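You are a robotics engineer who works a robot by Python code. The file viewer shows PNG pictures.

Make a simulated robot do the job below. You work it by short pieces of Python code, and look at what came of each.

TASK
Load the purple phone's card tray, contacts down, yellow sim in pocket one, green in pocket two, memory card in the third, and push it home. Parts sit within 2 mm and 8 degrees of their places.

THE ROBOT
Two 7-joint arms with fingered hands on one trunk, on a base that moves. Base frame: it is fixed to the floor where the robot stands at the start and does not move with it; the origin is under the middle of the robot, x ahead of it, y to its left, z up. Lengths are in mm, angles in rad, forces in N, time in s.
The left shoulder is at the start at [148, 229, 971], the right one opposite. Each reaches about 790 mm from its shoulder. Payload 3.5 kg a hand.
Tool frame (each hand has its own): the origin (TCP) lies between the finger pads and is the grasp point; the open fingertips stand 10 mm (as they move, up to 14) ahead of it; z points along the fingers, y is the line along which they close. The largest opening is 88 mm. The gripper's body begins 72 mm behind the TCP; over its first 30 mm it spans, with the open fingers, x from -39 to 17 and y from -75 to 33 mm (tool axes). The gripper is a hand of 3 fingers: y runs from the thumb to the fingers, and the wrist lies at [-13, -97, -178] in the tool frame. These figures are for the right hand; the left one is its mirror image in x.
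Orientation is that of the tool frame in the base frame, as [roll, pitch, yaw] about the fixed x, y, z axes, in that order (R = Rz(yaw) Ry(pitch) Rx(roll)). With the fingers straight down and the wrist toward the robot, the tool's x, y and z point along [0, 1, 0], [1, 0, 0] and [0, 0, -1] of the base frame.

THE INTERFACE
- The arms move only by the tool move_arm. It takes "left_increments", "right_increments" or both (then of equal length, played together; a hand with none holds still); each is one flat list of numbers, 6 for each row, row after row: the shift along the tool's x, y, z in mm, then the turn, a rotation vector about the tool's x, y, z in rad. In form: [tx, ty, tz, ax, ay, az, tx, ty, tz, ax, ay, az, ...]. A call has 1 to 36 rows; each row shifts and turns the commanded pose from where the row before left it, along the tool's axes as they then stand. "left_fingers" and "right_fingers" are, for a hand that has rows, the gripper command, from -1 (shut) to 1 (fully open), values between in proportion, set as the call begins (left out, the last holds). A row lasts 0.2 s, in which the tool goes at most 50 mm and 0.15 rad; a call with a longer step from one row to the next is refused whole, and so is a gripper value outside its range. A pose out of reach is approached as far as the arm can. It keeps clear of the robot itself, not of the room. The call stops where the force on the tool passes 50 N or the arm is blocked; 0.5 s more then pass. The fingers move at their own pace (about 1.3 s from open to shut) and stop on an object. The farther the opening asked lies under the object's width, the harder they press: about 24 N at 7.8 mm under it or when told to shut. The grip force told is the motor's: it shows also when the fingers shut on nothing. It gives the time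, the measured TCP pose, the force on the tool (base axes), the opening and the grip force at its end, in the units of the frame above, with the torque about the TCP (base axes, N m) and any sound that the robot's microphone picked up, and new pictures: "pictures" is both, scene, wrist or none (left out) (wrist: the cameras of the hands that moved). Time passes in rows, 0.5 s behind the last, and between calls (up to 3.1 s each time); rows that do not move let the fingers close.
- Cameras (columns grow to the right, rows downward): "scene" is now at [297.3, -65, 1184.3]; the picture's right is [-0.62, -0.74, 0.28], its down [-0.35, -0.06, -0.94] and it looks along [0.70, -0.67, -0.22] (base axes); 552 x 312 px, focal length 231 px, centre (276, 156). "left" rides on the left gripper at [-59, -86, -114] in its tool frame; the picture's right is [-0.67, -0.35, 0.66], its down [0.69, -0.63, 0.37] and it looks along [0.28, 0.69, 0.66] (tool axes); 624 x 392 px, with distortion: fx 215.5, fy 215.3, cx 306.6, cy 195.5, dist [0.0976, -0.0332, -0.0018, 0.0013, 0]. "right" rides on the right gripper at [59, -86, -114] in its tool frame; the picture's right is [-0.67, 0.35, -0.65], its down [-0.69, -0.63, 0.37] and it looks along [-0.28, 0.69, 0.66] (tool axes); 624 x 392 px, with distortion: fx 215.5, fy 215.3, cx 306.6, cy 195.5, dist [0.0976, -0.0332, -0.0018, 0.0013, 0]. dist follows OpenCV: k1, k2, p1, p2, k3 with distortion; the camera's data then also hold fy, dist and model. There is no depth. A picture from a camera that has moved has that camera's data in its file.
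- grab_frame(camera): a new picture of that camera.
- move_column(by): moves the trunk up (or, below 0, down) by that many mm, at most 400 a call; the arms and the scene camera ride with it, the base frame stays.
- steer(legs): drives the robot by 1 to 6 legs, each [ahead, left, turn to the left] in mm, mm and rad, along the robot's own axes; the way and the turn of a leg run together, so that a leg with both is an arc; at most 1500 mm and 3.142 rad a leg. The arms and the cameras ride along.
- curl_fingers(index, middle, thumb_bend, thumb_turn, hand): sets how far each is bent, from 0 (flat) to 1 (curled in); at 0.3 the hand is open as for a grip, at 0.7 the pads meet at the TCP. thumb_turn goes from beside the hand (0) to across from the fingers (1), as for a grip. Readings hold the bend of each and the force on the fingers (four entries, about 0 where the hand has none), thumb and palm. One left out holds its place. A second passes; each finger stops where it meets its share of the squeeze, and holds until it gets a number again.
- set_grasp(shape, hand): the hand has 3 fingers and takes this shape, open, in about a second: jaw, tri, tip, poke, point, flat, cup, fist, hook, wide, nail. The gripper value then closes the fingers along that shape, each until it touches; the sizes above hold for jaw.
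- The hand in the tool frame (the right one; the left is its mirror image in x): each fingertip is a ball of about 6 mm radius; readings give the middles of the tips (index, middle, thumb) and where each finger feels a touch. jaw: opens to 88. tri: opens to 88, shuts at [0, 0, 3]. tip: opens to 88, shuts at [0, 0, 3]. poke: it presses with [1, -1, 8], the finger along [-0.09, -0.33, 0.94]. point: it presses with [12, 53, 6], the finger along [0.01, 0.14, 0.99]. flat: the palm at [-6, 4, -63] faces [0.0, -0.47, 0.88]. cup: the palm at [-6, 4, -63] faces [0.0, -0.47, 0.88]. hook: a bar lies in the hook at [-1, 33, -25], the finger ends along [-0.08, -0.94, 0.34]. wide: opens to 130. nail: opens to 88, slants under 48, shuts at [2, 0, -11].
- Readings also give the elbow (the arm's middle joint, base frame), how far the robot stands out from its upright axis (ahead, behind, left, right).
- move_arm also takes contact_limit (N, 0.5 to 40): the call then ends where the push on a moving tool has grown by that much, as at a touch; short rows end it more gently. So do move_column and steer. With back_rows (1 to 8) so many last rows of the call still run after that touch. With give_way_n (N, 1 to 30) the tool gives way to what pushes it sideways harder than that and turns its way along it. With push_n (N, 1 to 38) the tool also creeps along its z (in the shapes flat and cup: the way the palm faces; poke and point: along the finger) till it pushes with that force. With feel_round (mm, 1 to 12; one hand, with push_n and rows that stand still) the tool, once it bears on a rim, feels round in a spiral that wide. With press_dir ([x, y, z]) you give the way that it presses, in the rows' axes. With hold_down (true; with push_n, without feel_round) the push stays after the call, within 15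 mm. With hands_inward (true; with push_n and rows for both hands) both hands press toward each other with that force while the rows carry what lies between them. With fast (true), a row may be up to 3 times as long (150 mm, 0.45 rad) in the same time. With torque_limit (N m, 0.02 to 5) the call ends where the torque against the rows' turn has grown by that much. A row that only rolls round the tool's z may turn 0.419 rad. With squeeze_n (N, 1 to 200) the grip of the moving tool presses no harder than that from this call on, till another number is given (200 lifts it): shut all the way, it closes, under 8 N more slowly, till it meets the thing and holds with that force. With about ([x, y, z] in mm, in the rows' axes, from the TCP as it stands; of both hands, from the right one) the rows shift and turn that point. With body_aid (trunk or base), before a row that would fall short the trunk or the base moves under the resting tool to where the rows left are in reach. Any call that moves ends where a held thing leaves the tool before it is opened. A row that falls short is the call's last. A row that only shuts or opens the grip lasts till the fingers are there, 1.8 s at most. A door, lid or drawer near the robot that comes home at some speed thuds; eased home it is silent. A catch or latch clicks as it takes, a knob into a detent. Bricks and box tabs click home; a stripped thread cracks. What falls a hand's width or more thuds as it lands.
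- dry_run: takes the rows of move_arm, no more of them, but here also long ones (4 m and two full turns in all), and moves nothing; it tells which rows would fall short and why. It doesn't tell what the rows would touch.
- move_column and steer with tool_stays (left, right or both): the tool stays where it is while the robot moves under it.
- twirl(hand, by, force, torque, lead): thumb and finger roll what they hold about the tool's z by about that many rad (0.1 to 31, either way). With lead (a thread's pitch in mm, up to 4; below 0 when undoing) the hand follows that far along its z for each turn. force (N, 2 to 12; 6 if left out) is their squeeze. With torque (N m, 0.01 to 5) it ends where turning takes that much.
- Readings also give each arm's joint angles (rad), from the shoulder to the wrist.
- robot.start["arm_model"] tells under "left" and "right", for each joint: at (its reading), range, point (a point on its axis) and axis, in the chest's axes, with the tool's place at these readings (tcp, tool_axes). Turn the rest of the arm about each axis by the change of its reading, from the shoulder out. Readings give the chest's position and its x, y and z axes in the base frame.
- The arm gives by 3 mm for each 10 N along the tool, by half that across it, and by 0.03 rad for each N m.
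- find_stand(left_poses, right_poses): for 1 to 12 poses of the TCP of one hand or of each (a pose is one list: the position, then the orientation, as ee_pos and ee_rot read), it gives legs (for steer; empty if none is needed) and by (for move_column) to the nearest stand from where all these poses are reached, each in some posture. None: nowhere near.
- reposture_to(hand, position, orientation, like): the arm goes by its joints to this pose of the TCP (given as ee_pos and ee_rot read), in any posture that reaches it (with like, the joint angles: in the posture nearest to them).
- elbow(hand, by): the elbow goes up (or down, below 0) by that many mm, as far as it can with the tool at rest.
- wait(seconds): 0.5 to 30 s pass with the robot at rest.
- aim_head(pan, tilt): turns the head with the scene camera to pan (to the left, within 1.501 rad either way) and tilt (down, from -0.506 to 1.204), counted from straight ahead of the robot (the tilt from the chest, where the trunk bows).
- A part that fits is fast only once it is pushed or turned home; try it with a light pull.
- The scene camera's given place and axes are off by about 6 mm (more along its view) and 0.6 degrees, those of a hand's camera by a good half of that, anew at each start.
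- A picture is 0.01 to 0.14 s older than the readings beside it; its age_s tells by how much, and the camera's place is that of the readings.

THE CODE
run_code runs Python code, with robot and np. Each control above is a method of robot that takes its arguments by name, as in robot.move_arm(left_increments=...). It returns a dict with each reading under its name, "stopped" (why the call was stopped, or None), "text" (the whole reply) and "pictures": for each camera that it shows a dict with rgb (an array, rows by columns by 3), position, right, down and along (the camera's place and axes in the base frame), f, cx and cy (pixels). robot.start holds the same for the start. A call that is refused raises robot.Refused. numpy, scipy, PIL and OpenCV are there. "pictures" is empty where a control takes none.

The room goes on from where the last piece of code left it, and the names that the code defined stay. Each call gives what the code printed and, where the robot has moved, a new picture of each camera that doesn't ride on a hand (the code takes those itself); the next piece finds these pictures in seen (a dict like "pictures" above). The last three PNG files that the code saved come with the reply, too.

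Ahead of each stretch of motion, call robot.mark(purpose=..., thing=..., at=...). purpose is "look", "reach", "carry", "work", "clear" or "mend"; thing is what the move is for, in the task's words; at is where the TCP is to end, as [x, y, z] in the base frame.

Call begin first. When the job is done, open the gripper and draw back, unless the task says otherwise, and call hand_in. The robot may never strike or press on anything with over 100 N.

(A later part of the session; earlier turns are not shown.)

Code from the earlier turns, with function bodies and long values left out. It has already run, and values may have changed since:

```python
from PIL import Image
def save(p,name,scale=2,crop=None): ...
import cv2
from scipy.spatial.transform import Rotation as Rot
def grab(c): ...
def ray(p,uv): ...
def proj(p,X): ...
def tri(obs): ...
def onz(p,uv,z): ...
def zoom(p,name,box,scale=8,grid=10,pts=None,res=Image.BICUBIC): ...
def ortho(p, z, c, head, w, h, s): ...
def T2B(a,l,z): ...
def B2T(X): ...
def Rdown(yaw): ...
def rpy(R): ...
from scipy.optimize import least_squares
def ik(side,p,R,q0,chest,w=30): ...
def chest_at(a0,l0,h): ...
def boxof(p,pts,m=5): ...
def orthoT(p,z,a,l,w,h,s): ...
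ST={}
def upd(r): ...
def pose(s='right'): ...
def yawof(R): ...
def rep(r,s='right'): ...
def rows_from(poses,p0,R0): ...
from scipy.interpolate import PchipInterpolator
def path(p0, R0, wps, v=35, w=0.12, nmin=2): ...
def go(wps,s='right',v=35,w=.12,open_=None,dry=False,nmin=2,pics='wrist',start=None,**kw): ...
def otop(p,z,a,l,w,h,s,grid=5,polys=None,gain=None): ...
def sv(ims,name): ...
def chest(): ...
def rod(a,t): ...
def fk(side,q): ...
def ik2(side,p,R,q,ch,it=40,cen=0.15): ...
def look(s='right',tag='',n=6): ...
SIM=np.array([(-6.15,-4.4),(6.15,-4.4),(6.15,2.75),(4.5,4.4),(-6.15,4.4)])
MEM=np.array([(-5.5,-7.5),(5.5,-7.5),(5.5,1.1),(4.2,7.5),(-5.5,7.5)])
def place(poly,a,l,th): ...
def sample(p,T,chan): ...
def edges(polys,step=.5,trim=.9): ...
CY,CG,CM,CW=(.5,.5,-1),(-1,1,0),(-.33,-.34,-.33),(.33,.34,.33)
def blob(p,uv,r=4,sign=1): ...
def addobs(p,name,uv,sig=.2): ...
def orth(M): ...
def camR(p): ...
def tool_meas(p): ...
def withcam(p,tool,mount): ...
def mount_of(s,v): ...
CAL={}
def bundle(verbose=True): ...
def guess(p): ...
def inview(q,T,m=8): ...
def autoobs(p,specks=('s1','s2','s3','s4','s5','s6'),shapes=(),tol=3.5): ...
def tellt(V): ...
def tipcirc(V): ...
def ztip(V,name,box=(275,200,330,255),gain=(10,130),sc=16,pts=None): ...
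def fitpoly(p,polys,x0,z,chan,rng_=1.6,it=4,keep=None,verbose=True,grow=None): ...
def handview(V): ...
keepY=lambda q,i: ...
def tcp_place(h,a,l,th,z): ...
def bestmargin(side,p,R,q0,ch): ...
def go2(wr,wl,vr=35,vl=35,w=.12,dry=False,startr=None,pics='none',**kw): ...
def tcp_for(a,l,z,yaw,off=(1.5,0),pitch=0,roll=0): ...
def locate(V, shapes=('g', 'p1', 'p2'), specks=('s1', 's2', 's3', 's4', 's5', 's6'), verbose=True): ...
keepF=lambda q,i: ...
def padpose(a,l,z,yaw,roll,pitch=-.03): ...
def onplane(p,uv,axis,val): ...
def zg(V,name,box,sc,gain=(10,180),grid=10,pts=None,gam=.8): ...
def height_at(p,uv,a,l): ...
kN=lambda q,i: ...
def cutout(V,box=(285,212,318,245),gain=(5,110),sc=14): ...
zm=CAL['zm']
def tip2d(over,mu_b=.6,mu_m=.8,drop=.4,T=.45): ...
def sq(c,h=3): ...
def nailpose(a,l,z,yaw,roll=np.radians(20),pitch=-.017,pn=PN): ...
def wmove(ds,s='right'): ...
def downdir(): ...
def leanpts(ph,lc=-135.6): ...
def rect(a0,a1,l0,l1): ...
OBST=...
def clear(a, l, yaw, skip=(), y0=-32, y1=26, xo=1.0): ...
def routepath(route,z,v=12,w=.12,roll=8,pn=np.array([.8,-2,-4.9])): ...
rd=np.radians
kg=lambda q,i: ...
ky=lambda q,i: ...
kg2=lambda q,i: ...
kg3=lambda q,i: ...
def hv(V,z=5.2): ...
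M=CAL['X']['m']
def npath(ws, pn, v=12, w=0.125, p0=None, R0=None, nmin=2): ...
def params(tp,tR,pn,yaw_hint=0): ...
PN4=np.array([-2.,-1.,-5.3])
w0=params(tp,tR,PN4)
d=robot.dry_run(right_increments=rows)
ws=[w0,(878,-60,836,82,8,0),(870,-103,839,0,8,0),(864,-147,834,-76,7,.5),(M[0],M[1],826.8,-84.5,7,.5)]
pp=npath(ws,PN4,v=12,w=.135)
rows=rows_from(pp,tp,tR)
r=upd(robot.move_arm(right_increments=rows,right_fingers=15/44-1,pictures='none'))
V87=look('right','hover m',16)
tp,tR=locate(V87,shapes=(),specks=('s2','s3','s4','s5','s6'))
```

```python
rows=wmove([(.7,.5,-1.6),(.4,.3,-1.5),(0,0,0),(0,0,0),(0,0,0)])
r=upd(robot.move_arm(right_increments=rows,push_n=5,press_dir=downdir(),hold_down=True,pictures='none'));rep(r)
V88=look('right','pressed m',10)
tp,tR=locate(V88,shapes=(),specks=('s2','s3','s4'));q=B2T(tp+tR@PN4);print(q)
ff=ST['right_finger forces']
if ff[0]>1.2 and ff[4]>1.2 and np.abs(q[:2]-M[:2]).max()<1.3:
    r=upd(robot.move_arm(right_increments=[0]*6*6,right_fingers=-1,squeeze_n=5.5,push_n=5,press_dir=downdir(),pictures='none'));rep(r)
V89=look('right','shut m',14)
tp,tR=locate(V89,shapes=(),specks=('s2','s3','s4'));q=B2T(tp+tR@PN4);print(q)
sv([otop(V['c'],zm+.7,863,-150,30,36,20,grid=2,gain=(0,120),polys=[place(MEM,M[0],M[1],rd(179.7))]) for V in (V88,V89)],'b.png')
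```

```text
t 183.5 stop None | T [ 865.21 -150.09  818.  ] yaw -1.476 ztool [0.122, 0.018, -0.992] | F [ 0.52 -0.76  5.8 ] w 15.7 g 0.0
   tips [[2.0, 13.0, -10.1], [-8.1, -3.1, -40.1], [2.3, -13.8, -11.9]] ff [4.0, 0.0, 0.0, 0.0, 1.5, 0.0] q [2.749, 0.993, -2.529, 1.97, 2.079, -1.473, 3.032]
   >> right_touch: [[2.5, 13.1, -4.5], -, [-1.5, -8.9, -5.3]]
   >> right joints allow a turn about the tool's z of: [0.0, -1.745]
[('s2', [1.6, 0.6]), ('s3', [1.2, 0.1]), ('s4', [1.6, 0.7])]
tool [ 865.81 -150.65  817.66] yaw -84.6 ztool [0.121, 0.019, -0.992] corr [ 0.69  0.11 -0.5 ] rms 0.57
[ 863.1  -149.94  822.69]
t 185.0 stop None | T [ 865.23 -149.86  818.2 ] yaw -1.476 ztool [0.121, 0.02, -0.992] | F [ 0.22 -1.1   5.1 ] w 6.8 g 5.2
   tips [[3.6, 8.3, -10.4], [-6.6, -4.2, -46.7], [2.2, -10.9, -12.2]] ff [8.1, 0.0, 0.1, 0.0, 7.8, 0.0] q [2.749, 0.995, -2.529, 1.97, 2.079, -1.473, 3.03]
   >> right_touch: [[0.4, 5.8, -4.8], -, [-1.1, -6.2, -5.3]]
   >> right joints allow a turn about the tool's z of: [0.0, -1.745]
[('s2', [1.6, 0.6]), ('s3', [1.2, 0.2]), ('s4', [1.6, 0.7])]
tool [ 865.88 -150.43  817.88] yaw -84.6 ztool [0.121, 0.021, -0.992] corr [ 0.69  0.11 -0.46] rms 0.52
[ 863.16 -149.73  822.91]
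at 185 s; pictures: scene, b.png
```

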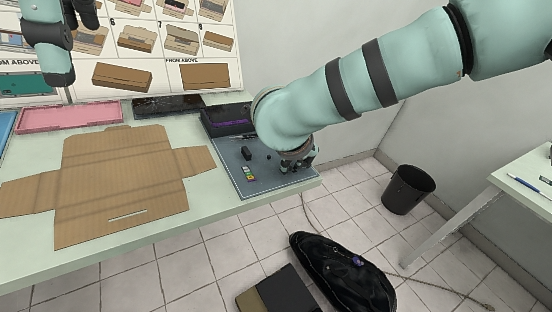

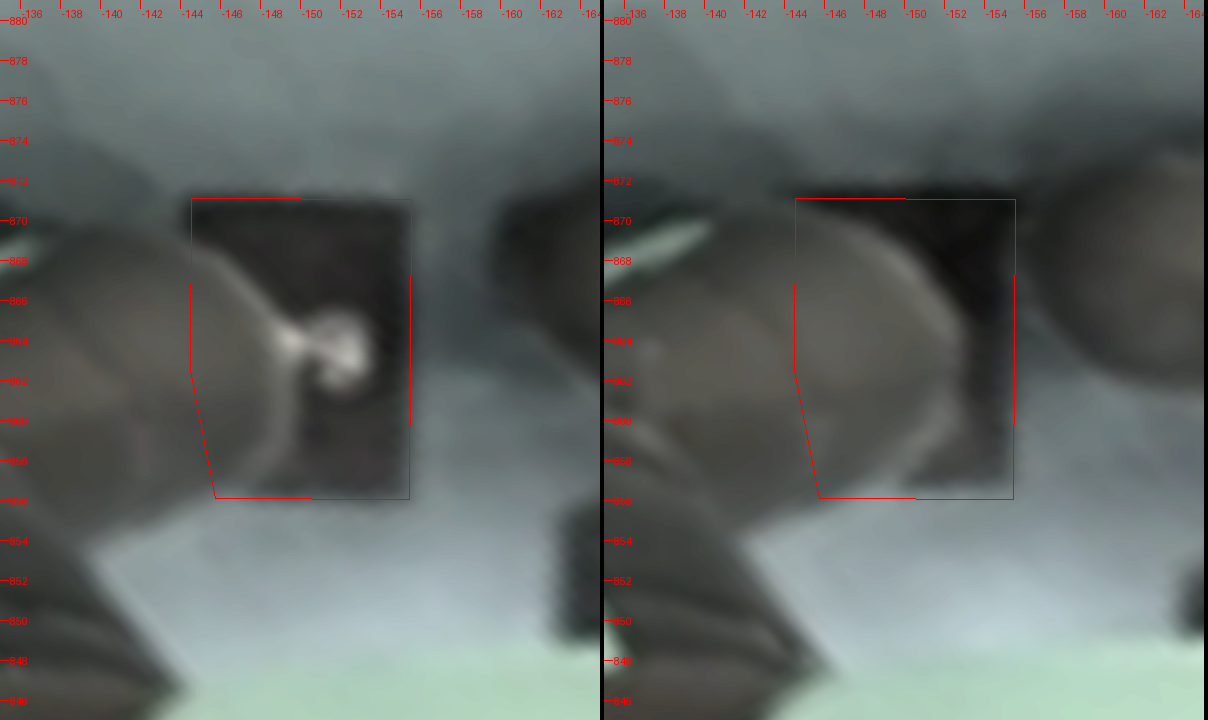

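```python
OBST.pop('g',None);OBST.pop('m',None);OBST['tray']=np.array([[863.5,-44.5],[863.,-63.5],[906.3,-64],[906.8,-48.3]])
w0=params(tp,tR,PN4,-85);zc=w0[2];print(np.round(w0,1))
ws=[w0,(865,-136,zc,-42,8,0),(871,-119,zc,8,8,0),(884,-101,zc,60,8,0),(896,-86,zc,91,8,0)]
pp=npath(ws,PN4,v=9,w=.125);print(len(pp))
for i,(p,R) in enumerate(pp):
    q=B2T(p+R@PN4);c=withcam(V89,(p,R),CAL['mo']['right'])
    uv=proj(c,[T2B(874,-54.2,824.2),T2B(875,-54.2,824.2),T2B(874,-53.2,824.2),T2B(864,-45,824.2),T2B(864,-63,824.2)])
    print(i,q,round(np.degrees(yawof(R))),clear(q[0],q[1],yawof(R),skip=('tray',)),uv[[0,3,4]].round(0).tolist(),np.linalg.norm(uv[1:3]-uv[0],axis=1).round(2),B2T(c['position']).round(0))
```

```text
[ 863.2 -149.7  822.9  -84.6    7.1    0.5]
26
0 [ 863.18 -149.1   822.91] -83 ('P3', 38.1) [[152.0, 408.0], [151.0, 462.0], [196.0, 395.0]] [2.93 4.63] [897. -61. 939.]
1 [ 863.28 -147.41  822.91] -77 ('P3', 36.2) [[142.0, 382.0], [134.0, 436.0], [185.0, 375.0]] [2.92 4.5 ] [888. -57. 939.]
2 [ 863.51 -145.07  822.91] -70 ('P3', 32.4) [[133.0, 345.0], [117.0, 396.0], [175.0, 346.0]] [2.83 4.22] [876. -52. 939.]
3 [ 863.82 -142.71  822.91] -63 ('P3', 28.1) [[132.0, 310.0], [109.0, 355.0], [170.0, 318.0]] [2.69 3.87] [864. -48. 939.]
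4 [ 864.21 -140.33  822.91] -55 ('P3', 24.1) [[135.0, 278.0], [108.0, 316.0], [168.0, 292.0]] [2.5  3.51] [852. -47. 939.]
5 [ 864.64 -137.93  822.91] -48 ('P3', 20.8) [[143.0, 250.0], [113.0, 281.0], [171.0, 268.0]] [2.29 3.16] [840. -47. 939.]
6 [ 865.1  -135.51  822.91] -41 ('P3', 18.1) [[153.0, 227.0], [123.0, 251.0], [176.0, 247.0]] [2.08 2.85] [829. -48. 939.]
7 [ 865.66 -133.05  822.91] -33 ('P3', 16.0) [[166.0, 208.0], [135.0, 226.0], [184.0, 229.0]] [1.89 2.57] [819. -51. 939.]
8 [ 866.37 -130.58  822.91] -26 ('P3', 15.5) [[179.0, 194.0], [149.0, 206.0], [192.0, 215.0]] [1.72 2.34] [810. -55. 939.]
9 [ 867.2  -128.08  822.91] -18 ('P3', 16.9) [[192.0, 183.0], [164.0, 190.0], [202.0, 204.0]] [1.57 2.13] [801. -61. 939.]
10 [ 868.14 -125.57  822.91] -11 ('P2', 13.1) [[205.0, 175.0], [178.0, 178.0], [211.0, 195.0]] [1.45 1.96] [794. -67. 939.]
11 [ 869.18 -123.05  822.91] -4 ('P2', 9.2) [[217.0, 170.0], [192.0, 170.0], [221.0, 189.0]] [1.35 1.81] [788. -75. 939.]
12 [ 870.29 -120.53  822.91] 4 ('P2', 7.2) [[229.0, 166.0], [205.0, 164.0], [230.0, 184.0]] [1.27 1.67] [784. -83. 939.]
13 [ 871.49 -118.02  822.91] 11 ('P2', 6.6) [[240.0, 165.0], [218.0, 160.0], [239.0, 181.0]] [1.22 1.56] [781. -92. 939.]
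14 [ 872.88 -115.58  822.91] 18 ('P2', 7.4) [[250.0, 164.0], [229.0, 158.0], [246.0, 180.0]] [1.18 1.46] [ 780. -101.  939.]
15 [ 874.48 -113.19  822.91] 26 ('P2', 10.2) [[259.0, 165.0], [240.0, 157.0], [253.0, 179.0]] [1.16 1.37] [ 780. -111.  939.]
16 [ 876.27 -110.79  822.91] 33 ('P2', 14.1) [[266.0, 167.0], [249.0, 157.0], [260.0, 179.0]] [1.15 1.29] [ 782. -120.  939.]
17 [ 878.21 -108.33  822.91] 40 ('P2', 18.0) [[273.0, 169.0], [257.0, 158.0], [265.0, 179.0]] [1.15 1.22] [ 786. -130.  939.]
18 [ 880.28 -105.75  822.91] 48 ('big', 18.0) [[280.0, 171.0], [265.0, 159.0], [270.0, 180.0]] [1.17 1.16] [ 792. -139.  939.]
19 [ 882.45 -103.01  822.91] 55 ('big', 17.0) [[285.0, 174.0], [272.0, 161.0], [274.0, 181.0]] [1.18 1.1 ] [ 799. -147.  939.]
20 [ 884.73 -100.04  822.91] 62 ('big', 17.1) [[289.0, 177.0], [278.0, 164.0], [277.0, 183.0]] [1.2  1.05] [ 808. -154.  939.]
21 [887.27 -96.78 822.91] 70 ('big', 17.6) [[293.0, 180.0], [283.0, 166.0], [280.0, 184.0]] [1.23 1.  ] [ 818. -160.  939.]
22 [890.09 -93.26 822.91] 77 ('big', 18.0) [[295.0, 183.0], [287.0, 169.0], [281.0, 185.0]] [1.26 0.97] [ 829. -165.  939.]
23 [893.12 -89.53 822.91] 84 ('P2', 13.5) [[297.0, 186.0], [290.0, 171.0], [282.0, 186.0]] [1.28 0.94] [ 842. -169.  939.]
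24 [895.27 -86.89 822.91] 89 ('P2', 9.4) [[297.0, 187.0], [291.0, 172.0], [282.0, 186.0]] [1.3  0.93] [ 851. -170.  939.]
25 [896.   -86.   822.91] 91 ('P2', 7.8) [[297.0, 188.0], [292.0, 173.0], [282.0, 186.0]] [1.3  0.92] [ 854. -171.  939.]
at 185 s; pictures: none, as the robot has not moved
```

```python
robot.mark(purpose='carry',thing='memory card',at=[float(x) for x in nailpose(897.6,-55.8,zm+1.5,rd(91),rd(8),0,PN4)[0]])
rows=rows_from(pp,tp,tR)
r=upd(robot.move_arm(right_increments=rows[:18],squeeze_n=3,push_n=1.5,press_dir=downdir(),pictures='none'));rep(r)
V90=look('right','top view',20)
tp,tR=locate(V90,shapes=(),specks=('s2','s3','s4'));q=B2T(tp+tR@PN4);print(q)
Image.fromarray(cv2.resize(V90['rgb'][200:392,20:220],None,fx=5,fy=5,interpolation=cv2.INTER_CUBIC)).save('a.png')
sv([otop(V90['c'],824.2,884,-55,28,48,24,grid=2,gain=(10,220))],'b.png')
```

```text
t 186.0 stop None | T [ 866.54 -145.89  818.  ] yaw -1.220 ztool [0.117, 0.048, -0.992] | F [-0.39 -0.37  1.5 ] w 6.7 g 3.5
   tips [[3.6, 8.3, -10.4], [-6.4, -2.6, -45.8], [2.2, -10.9, -12.2]] ff [4.1, 0.0, 0.1, 0.0, 3.4, 0.0] q [2.754, 1.091, -2.498, 2.068, 1.869, -1.417, 2.889]
   >> right_touch: [[0.2, 6.2, -4.0], -, [-0.3, -6.4, -5.8]]
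   >> right joints allow a turn about the tool's z of: [0.349, -1.571]
[('s2', [1.6, 0.5]), ('s3', [0.7, 0.4]), ('s4', [1.3, 0.3])]
tool [ 866.39 -145.86  817.57] yaw -69.9 ztool [0.117, 0.049, -0.992] corr [0.51 0.5  0.09] rms 0.48
[ 863.56 -145.86  822.58]
at 186 s; pictures: scene, a.png, b.png
```

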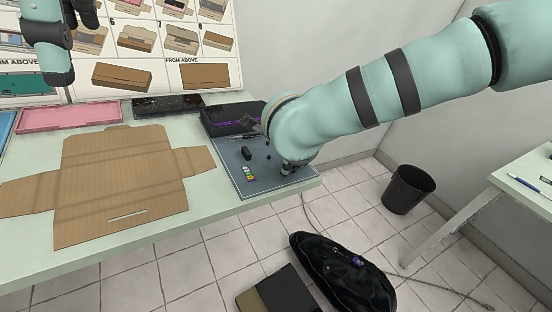

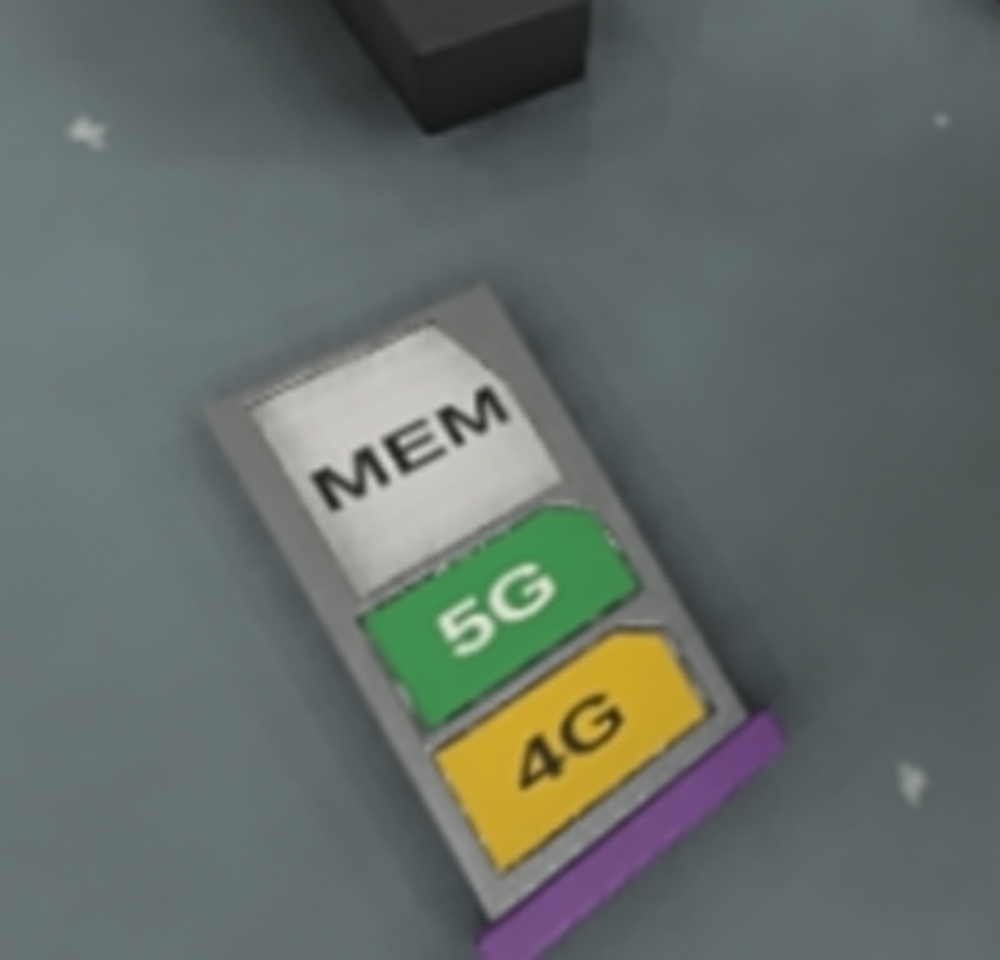

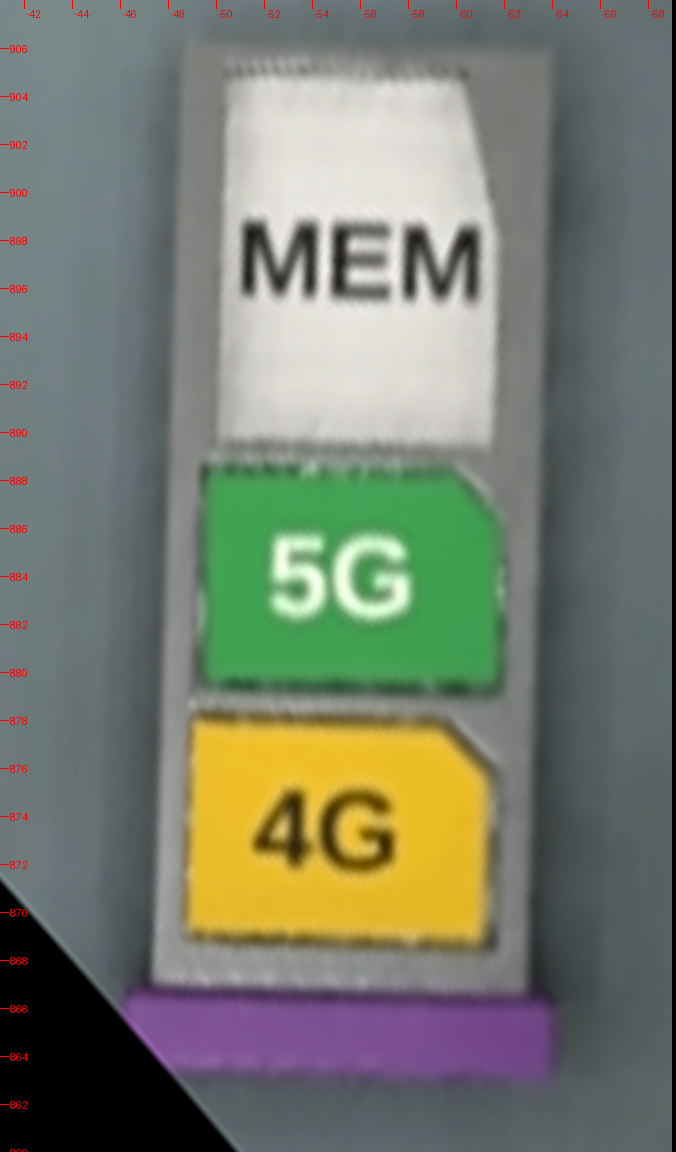

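```python
fy=fitpoly(V90['c'],[SIM],(873.4,-55.1,-.03),824.25,CY,rng_=.8)
fg=fitpoly(V90['c'],[SIM],(883.9,-55.6,-.02),824.15,CG,rng_=.8)
fm=fitpoly(V90['c'],[MEM],(897.3,-55.9,-.03),823.4,CW,rng_=.8)
PLATE=np.array([[-7.72,-19.65],[7.72,-19.65],[7.72,19.65],[-7.72,19.65]])
fp=fitpoly(V90['c'],[PLATE],(886.45,-55.7,-.03),824.2,(1,-.5,-.5),rng_=.8,keep=lambda q,i:q[1]>-19)
w0=params(tp,tR,PN4,-70);zc=w0[2]
ws=[w0,(865,-136,zc,-42,8,0),(871,-119,zc,8,8,0),(884,-101,zc,60,8,0),(896,-86,zc,91,8,0)]
pp=npath(ws,PN4,v=9,w=.125);rows=rows_from(pp,tp,tR);print(len(pp))
r=upd(robot.move_arm(right_increments=rows,squeeze_n=3,push_n=1.5,press_dir=downdir(),pictures='none'));rep(r)
V91=look('right','slid m',14)
tp,tR=locate(V91,shapes=(),specks=('s3','s4','s5','s6'));q=B2T(tp+tR@PN4);print(q)
Image.fromarray(cv2.resize(V91['rgb'][130:300,220:400],None,fx=5,fy=5,interpolation=cv2.INTER_CUBIC)).save('a.png')
sv([otop(V91['c'],zm+.75,890,-72,60,50,18,grid=2,gain=(0,140))],'b.png')
```

```text
fit a 873.36 l -55.07 th -1.66 deg grow 0.00  rms 0.05 n 68/68
fit a 883.91 l -55.68 th -0.63 deg grow -0.02  rms 0.05 n 68/68
fit a 897.30 l -55.99 th -0.99 deg grow 0.17  rms 0.08 n 86/86
fit a 886.46 l -55.72 th -1.69 deg grow 0.14  rms 0.05 n 180/180
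24
t 190.1 stop stopped in row 18 (right hand): the held thing left the tool; the commanded pose is now the measured one | T [ 878.29 -103.77  818.8 ] yaw 0.780 ztool [-0.098, 0.1, -0.99] | F [0.44 1.04 2.4 ] w 0.0 g 2.8
   tips [[3.5, 5.0, -10.0], [-7.1, -4.1, -38.6], [2.1, -4.5, -11.6]] ff [0.0, 0.0, 0.1, 0.1, 0.0, 0.1] q [2.269, 1.525, -1.97, 1.847, 2.436, -0.784, -0.162]
   >> right joints allow a turn about the tool's z of: [2.618, -1.047]
   >> stopped in row 18 (right hand): the held thing left the tool; the commanded pose is now the measured one
[('s5', [-0.2, -0.4])]
tool [ 879.01 -103.67  818.13] yaw 44.7 ztool [-0.098, 0.1, -0.99] corr [ 0.11 -0.21 -0.06] rms 0.17
[ 880.21 -106.31  823.09]
at 190 s; pictures: scene, a.png, b.png
```

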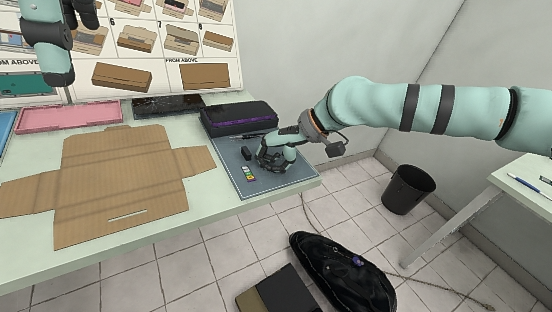

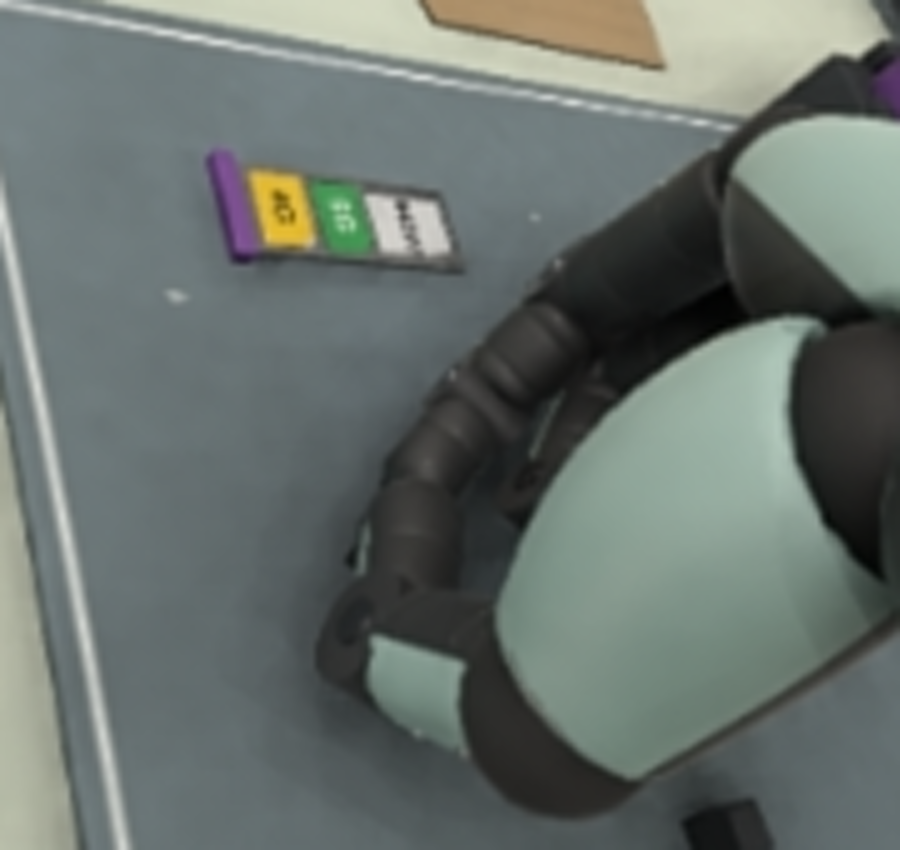

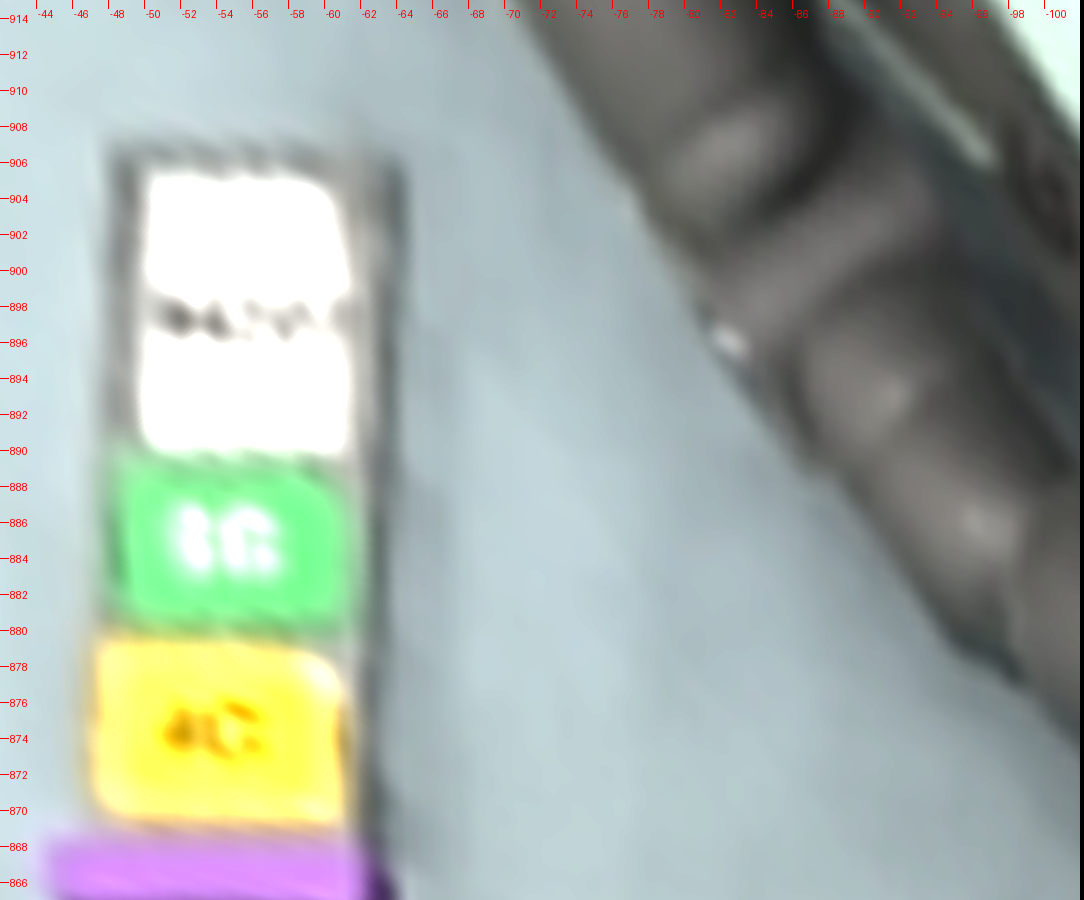

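```python
Image.fromarray(cv2.resize(V91['rgb'],None,fx=2,fy=2,interpolation=cv2.INTER_CUBIC)).save('a.png')
sv([otop(V91['c'],zm+.75,870,-115,70,70,13,grid=5,gain=(0,130))],'b.png')
S=look('scene','after slip',8)
Image.fromarray(cv2.resize(S['rgb'][120:210,220:330],None,fx=8,fy=8,interpolation=cv2.INTER_CUBIC)).save('c.png')
```

```text
at 190 s; pictures: a.png, b.png, c.png
```

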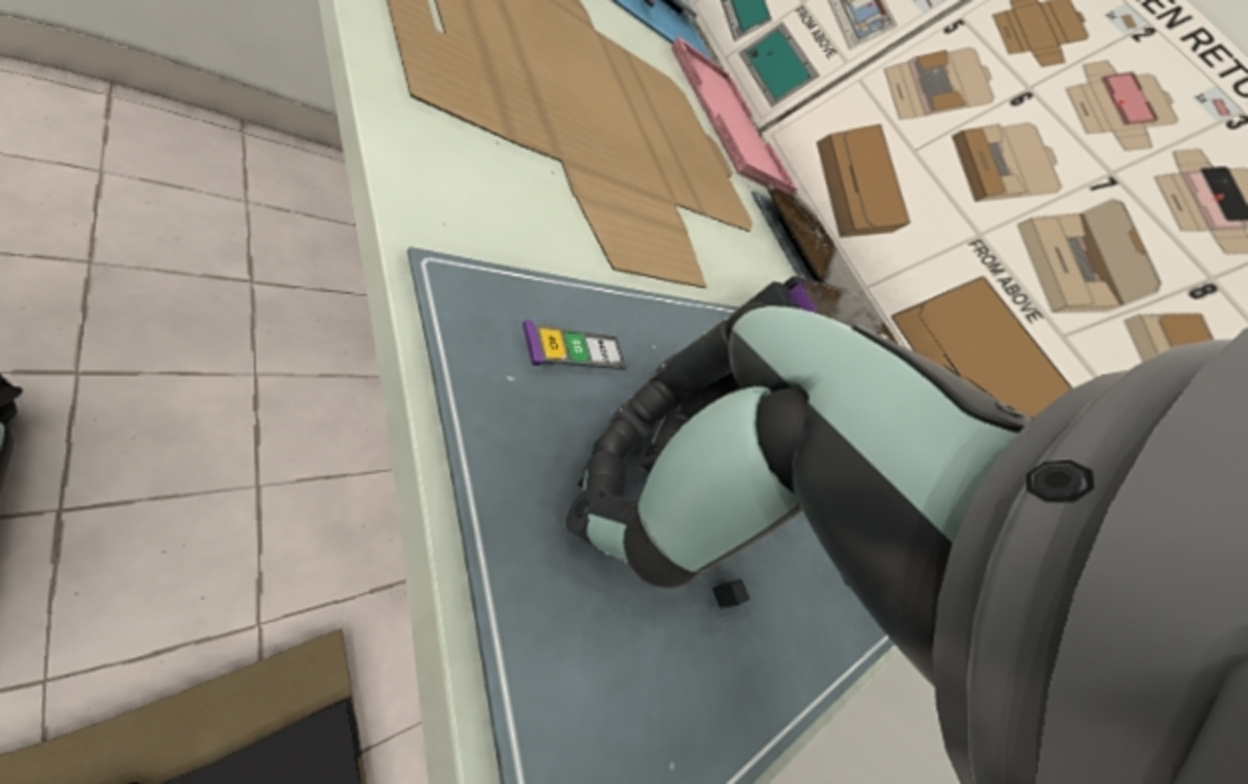

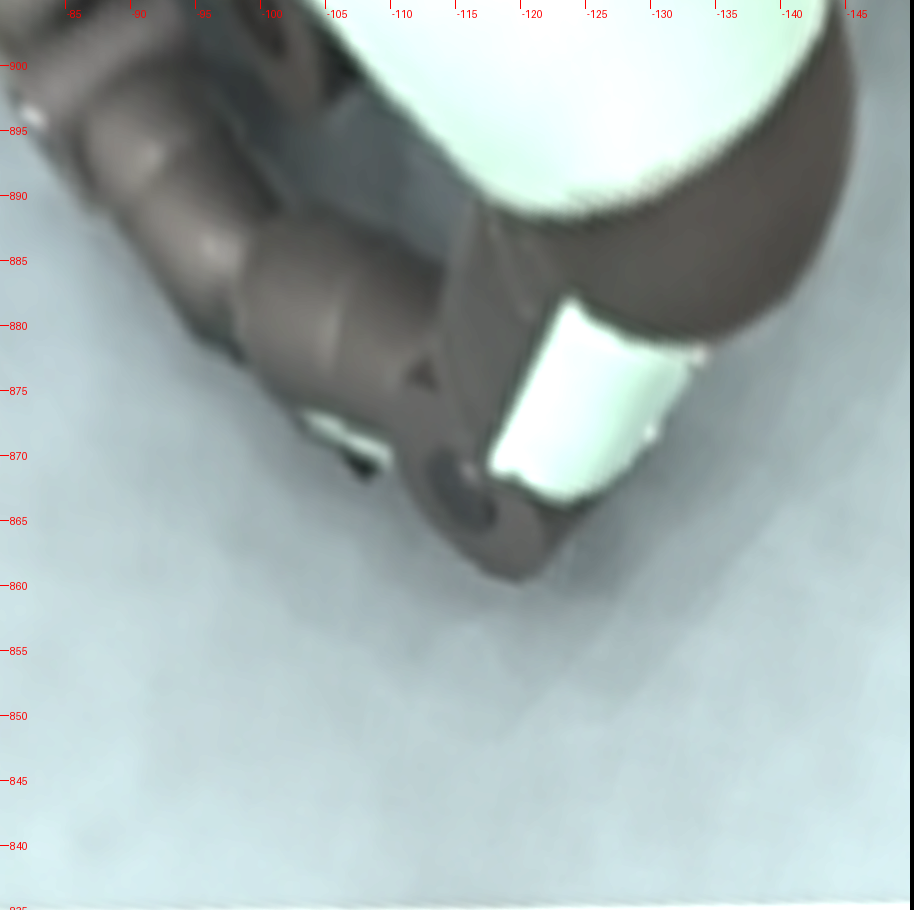

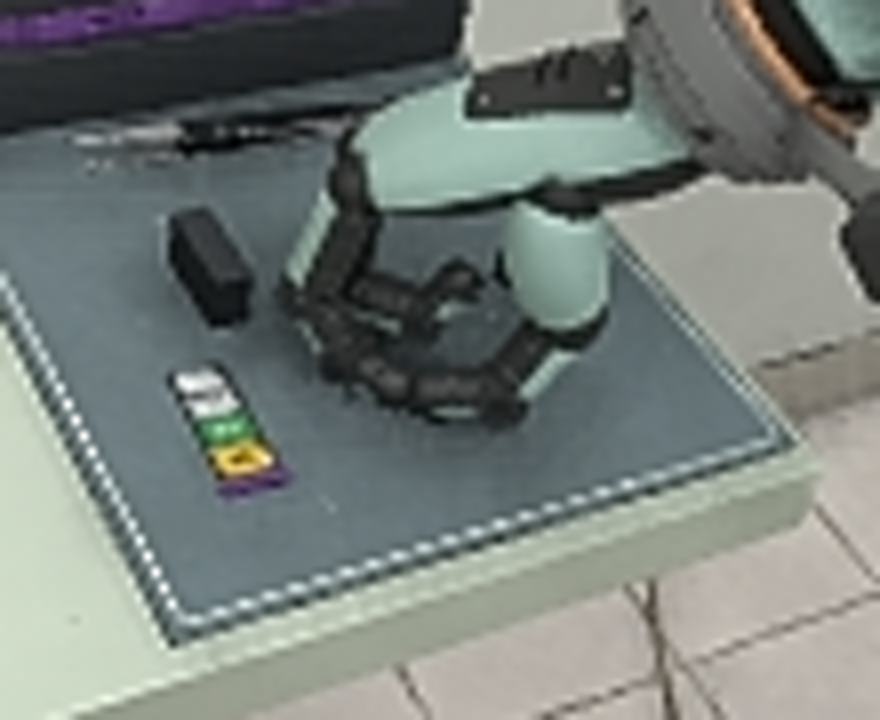

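```python
robot.mark(purpose='mend',thing='memory card',at=[float(x) for x in nailpose(875,-112,zm,rd(35),rd(8),0,PN4)[0]])
w0=params(tp,tR,PN4,45)
r=upd(robot.move_arm(right_increments=wmove([(0,0,2.5)]),pictures='none'))
w0[2]+=2.5;p1_,R1_=nailpose(*w0[:3],*np.radians(w0[3:]),PN4)
pp=npath([w0,(879,-107.5,828.5,43,8,0),(876,-112,828.5,38,8,0)],PN4,v=4,w=.06)
r=upd(robot.move_arm(right_increments=rows_from(pp,p1_,R1_),right_fingers=24/44-1,pictures='none'));rep(r)
V92=look('right','find m',14)
tp,tR=locate(V92,shapes=(),specks=('s5','s6'));q=B2T(tp+tR@PN4);print(q)
Image.fromarray(cv2.resize(V92['rgb'][130:300,220:400],None,fx=5,fy=5,interpolation=cv2.INTER_CUBIC)).save('a.png')
sv([otop(V92['c'],zm+.75,876,-112,44,44,20,grid=2,gain=(0,150))],'b.png')
```

```text
t 191.9 stop None | T [ 876.03 -109.42  823.3 ] yaw 0.660 ztool [-0.079, 0.113, -0.99] | F [0.06 0.13 0.1 ] w 23.7 g 0.1
   tips [[2.3, 18.4, -9.5], [-6.8, -3.1, -39.2], [1.8, -17.4, -11.1]] ff [0.1, 0.0, 0.1, 0.0, 0.0, 0.0] q [2.334, 1.566, -2.025, 1.913, 2.288, -0.728, 0.037]
   >> right joints allow a turn about the tool's z of: [2.618, -1.047]
[('s5', [-0.0, 0.6]), ('s6', [0.3, 1.1])]
tool [ 875.89 -108.79  823.26] yaw 37.8 ztool [-0.08, 0.112, -0.99] corr [ 0.13  0.45 -0.01] rms 0.28
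[ 876.74 -111.56  828.23]
at 192 s; pictures: scene, a.png, b.png
```

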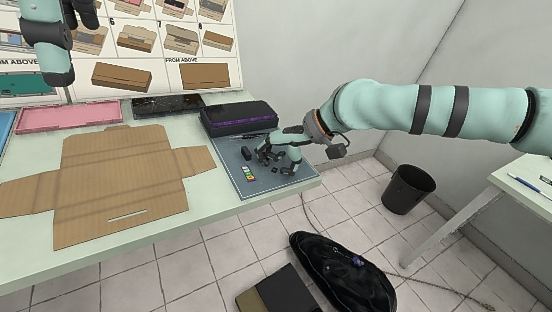

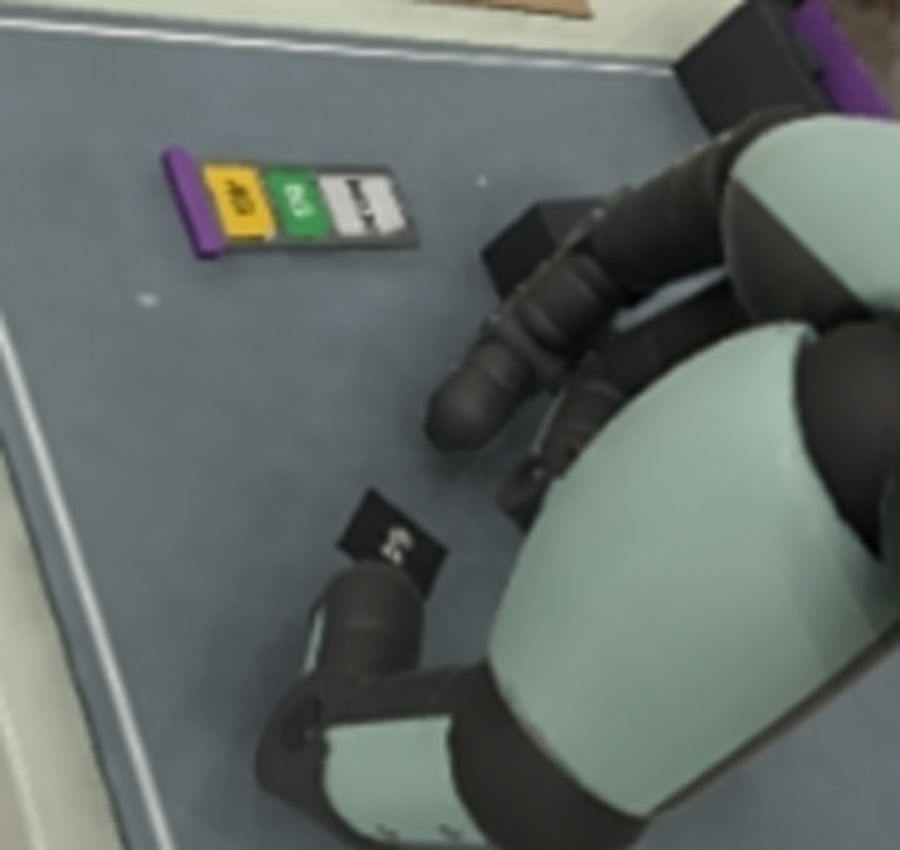

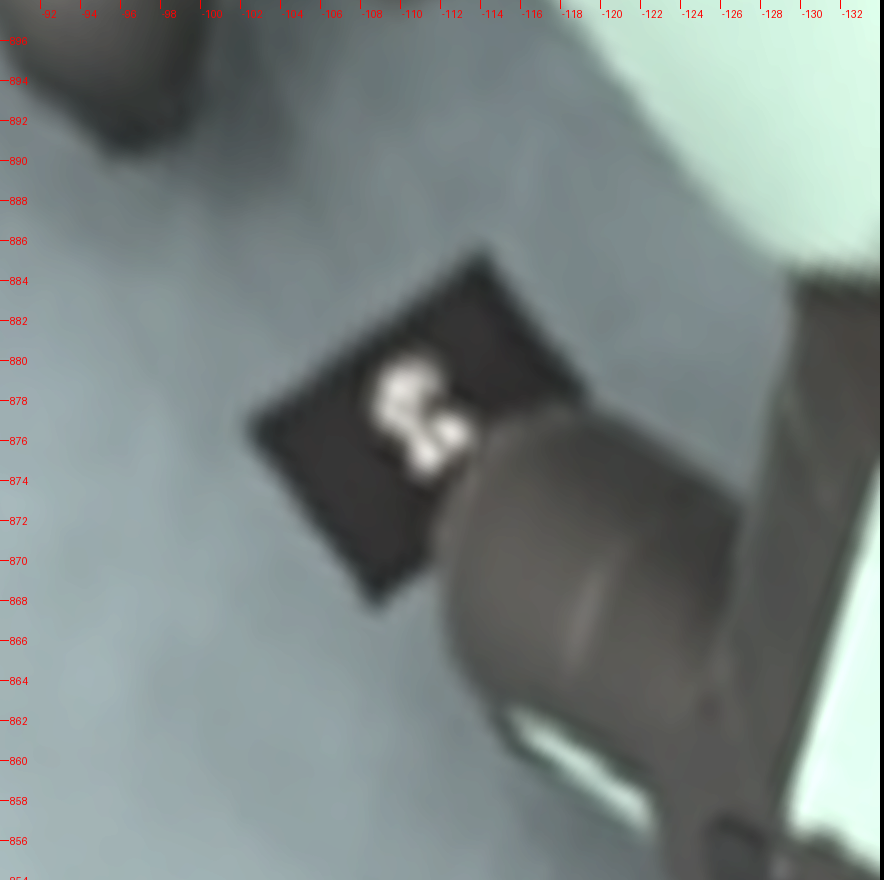

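```python
xm=fitpoly(V92['c'],[MEM],(876.5,-111.3,rd(-53)),zm+.75,CM,keep=lambda q,i:not(q[0]>4 and q[1]>-5))
d=xm[:2]-q[:2];print(d)
rows=wmove([(d[0]*.6,d[1]*.6,-1.5),(d[0]*.4,d[1]*.4,-1.7),(0,0,-1.3),(0,0,0),(0,0,0),(0,0,0)])
r=upd(robot.move_arm(right_increments=rows,right_fingers=15/44-1,squeeze_n=8,push_n=5,press_dir=downdir(),hold_down=True,pictures='none'));rep(r)
V93=look('right','pressed m2',10)
tp,tR=locate(V93,shapes=(),specks=('s5','s6'));q=B2T(tp+tR@PN4);print(q)
ff=ST['right_finger forces']
if ff[0]>1.2 and ff[4]>1.2 and np.abs(q[:2]-xm[:2]).max()<1.4 and ST['right_width']>12:
    r=upd(robot.move_arm(right_increments=[0]*6*6,right_fingers=-1,squeeze_n=5.5,push_n=5,press_dir=downdir(),pictures='none'));rep(r)
V94=look('right','shut m2',14)
tp,tR=locate(V94,shapes=(),specks=('s5','s6'));q=B2T(tp+tR@PN4);print(q)
sv([otop(V['c'],zm+.7,876,-111,30,32,20,grid=2,gain=(0,120),polys=[place(MEM,*xm[:3])]) for V in (V93,V94)],'b.png')
```

```text
fit a 876.59 l -111.40 th -53.18 deg grow 0.01  rms 0.06 n 66/66
[-0.15  0.16]
t 193.6 stop None | T [ 873.4  -109.83  816.6 ] yaw 0.659 ztool [-0.079, 0.111, -0.991] | F [ 0.22 -1.1   4.2 ] w 14.2 g 0.3
   tips [[3.0, 9.8, -11.9], [-7.4, -2.6, -42.7], [1.2, -11.3, -13.7]] ff [2.1, 0.1, 0.1, 0.0, 5.4, 0.0] q [2.313, 1.564, -2.025, 1.916, 2.274, -0.707, 0.026]
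   >> right_touch: [[0.6, 5.9, -7.6], -, [-0.8, -10.7, -5.9]]
   >> right joints allow a turn about the tool's z of: [2.618, -1.222]
[('s5', [-0.5, 1.0]), ('s6', [-0.3, 1.8])]
tool [ 874.85 -109.27  815.59] yaw 37.9 ztool [-0.079, 0.111, -0.991] corr [0.47 0.58 0.22] rms 0.46
[ 875.69 -112.04  820.56]
t 194.9 stop None | T [ 875.42 -109.24  817.3 ] yaw 0.659 ztool [-0.078, 0.114, -0.99] | F [-1.24 -0.93  4.2 ] w 9.3 g 5.9
   tips [[3.6, 8.6, -11.3], [-7.4, -2.4, -48.2], [2.5, -11.5, -13.4]] ff [4.8, 0.2, 0.1, 0.0, 6.6, 0.1] q [2.313, 1.56, -2.025, 1.915, 2.276, -0.709, 0.028]
   >> right_touch: [[-0.2, 5.2, -5.4], -, [-1.0, -8.1, -5.5]]
   >> right joints allow a turn about the tool's z of: [2.618, -1.222]
[('s5', [-0.5, -0.0]), ('s6', [-0.3, 0.9])]
tool [ 875.23 -108.63  816.73] yaw 37.8 ztool [-0.077, 0.113, -0.991] corr [ 0.47  0.11 -0.14] rms 0.33
[ 876.06 -111.4   821.69]
at 195 s; pictures: scene, b.png
```

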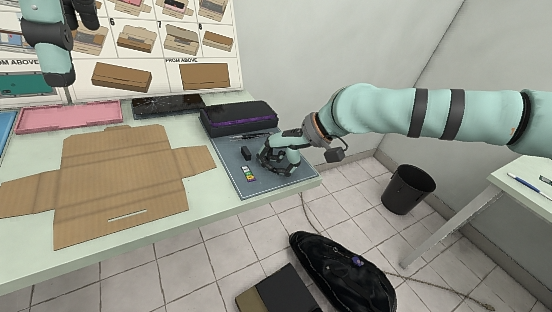

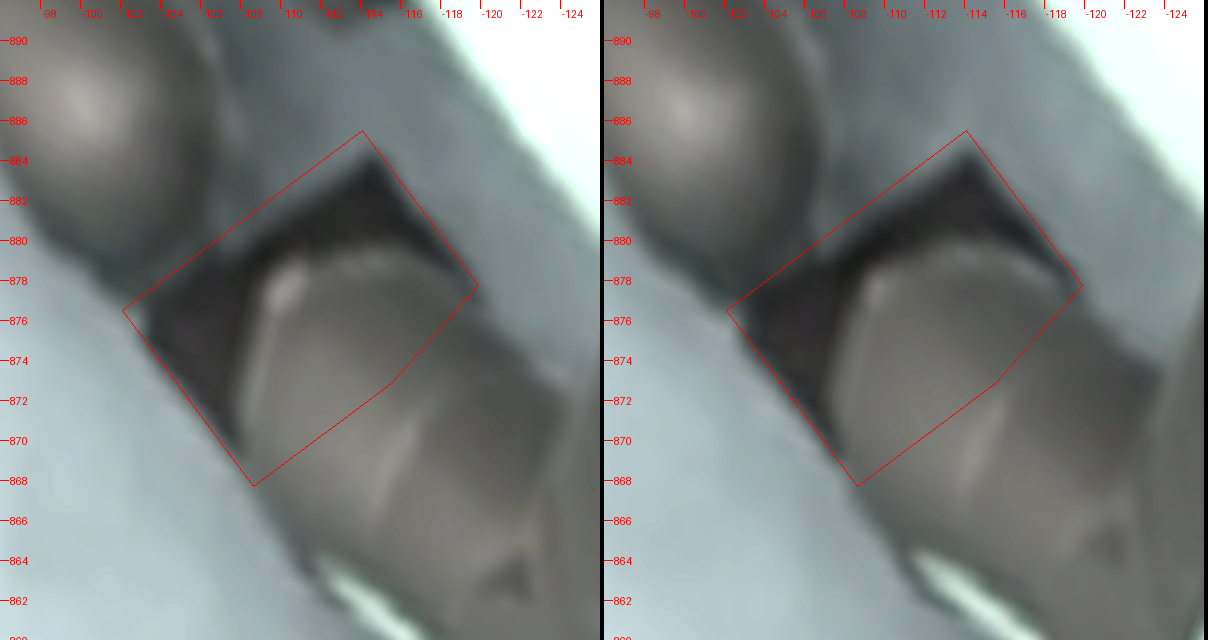

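```python
robot.mark(purpose='carry',thing='memory card',at=[float(x) for x in nailpose(897.3,-56,zm+1.5,rd(90),rd(8),0,PN4)[0]])
w0=params(tp,tR,PN4,38);zc=w0[2]
ws=[w0,(885.5,-100,zc,63,8,0),(896.5,-85.5,zc,89.8,8,0)]
pp=npath(ws,PN4,v=8,w=.115);rows=rows_from(pp,tp,tR);print(len(pp),robot.dry_run(right_increments=rows)['text'][:60])
r=upd(robot.move_arm(right_increments=rows,squeeze_n=3,push_n=2.5,press_dir=downdir(),pictures='none'));rep(r)
V95=look('right','slid m',14)
tp,tR=locate(V95,shapes=(),specks=('s3','s4','s5','s6'));q=B2T(tp+tR@PN4);print(q)
Image.fromarray(cv2.resize(V95['rgb'][130:300,220:400],None,fx=5,fy=5,interpolation=cv2.INTER_CUBIC)).save('a.png')
sv([otop(V95['c'],zm+.75,890,-72,60,50,18,grid=2,gain=(0,160))],'b.png')
```

```text
9 every row is in reach
right fingertips at the last pose, as 
t 197.1 stop None | T [893.38 -84.46 818.7 ] yaw 1.567 ztool [-0.148, 0.002, -0.989] | F [-0.95 -0.6   2.5 ] w 6.9 g 3.1
   tips [[3.4, 8.9, -10.3], [-7.3, -3.1, -44.6], [2.2, -11.3, -11.8]] ff [4.2, 0.1, 0.0, 0.0, 4.1, 0.0] q [1.909, 1.239, -1.477, 1.398, 2.878, -1.56, -0.691]
   >> right_touch: [[0.5, 6.6, -5.3], -, [-1.1, -5.8, -5.7]]
   >> right joints allow a turn about the tool's z of: [3.316, -0.175]
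[('s3', [0.6, 1.3]), ('s4', [0.3, 0.4]), ('s5', [0.4, 0.0])]
tool [893.18 -84.49 817.83] yaw 89.8 ztool [-0.147, 0.002, -0.989] corr [-0.25  0.41 -0.57] rms 0.47
[895.94 -85.51 822.78]
at 197 s; pictures: scene, a.png, b.png
```

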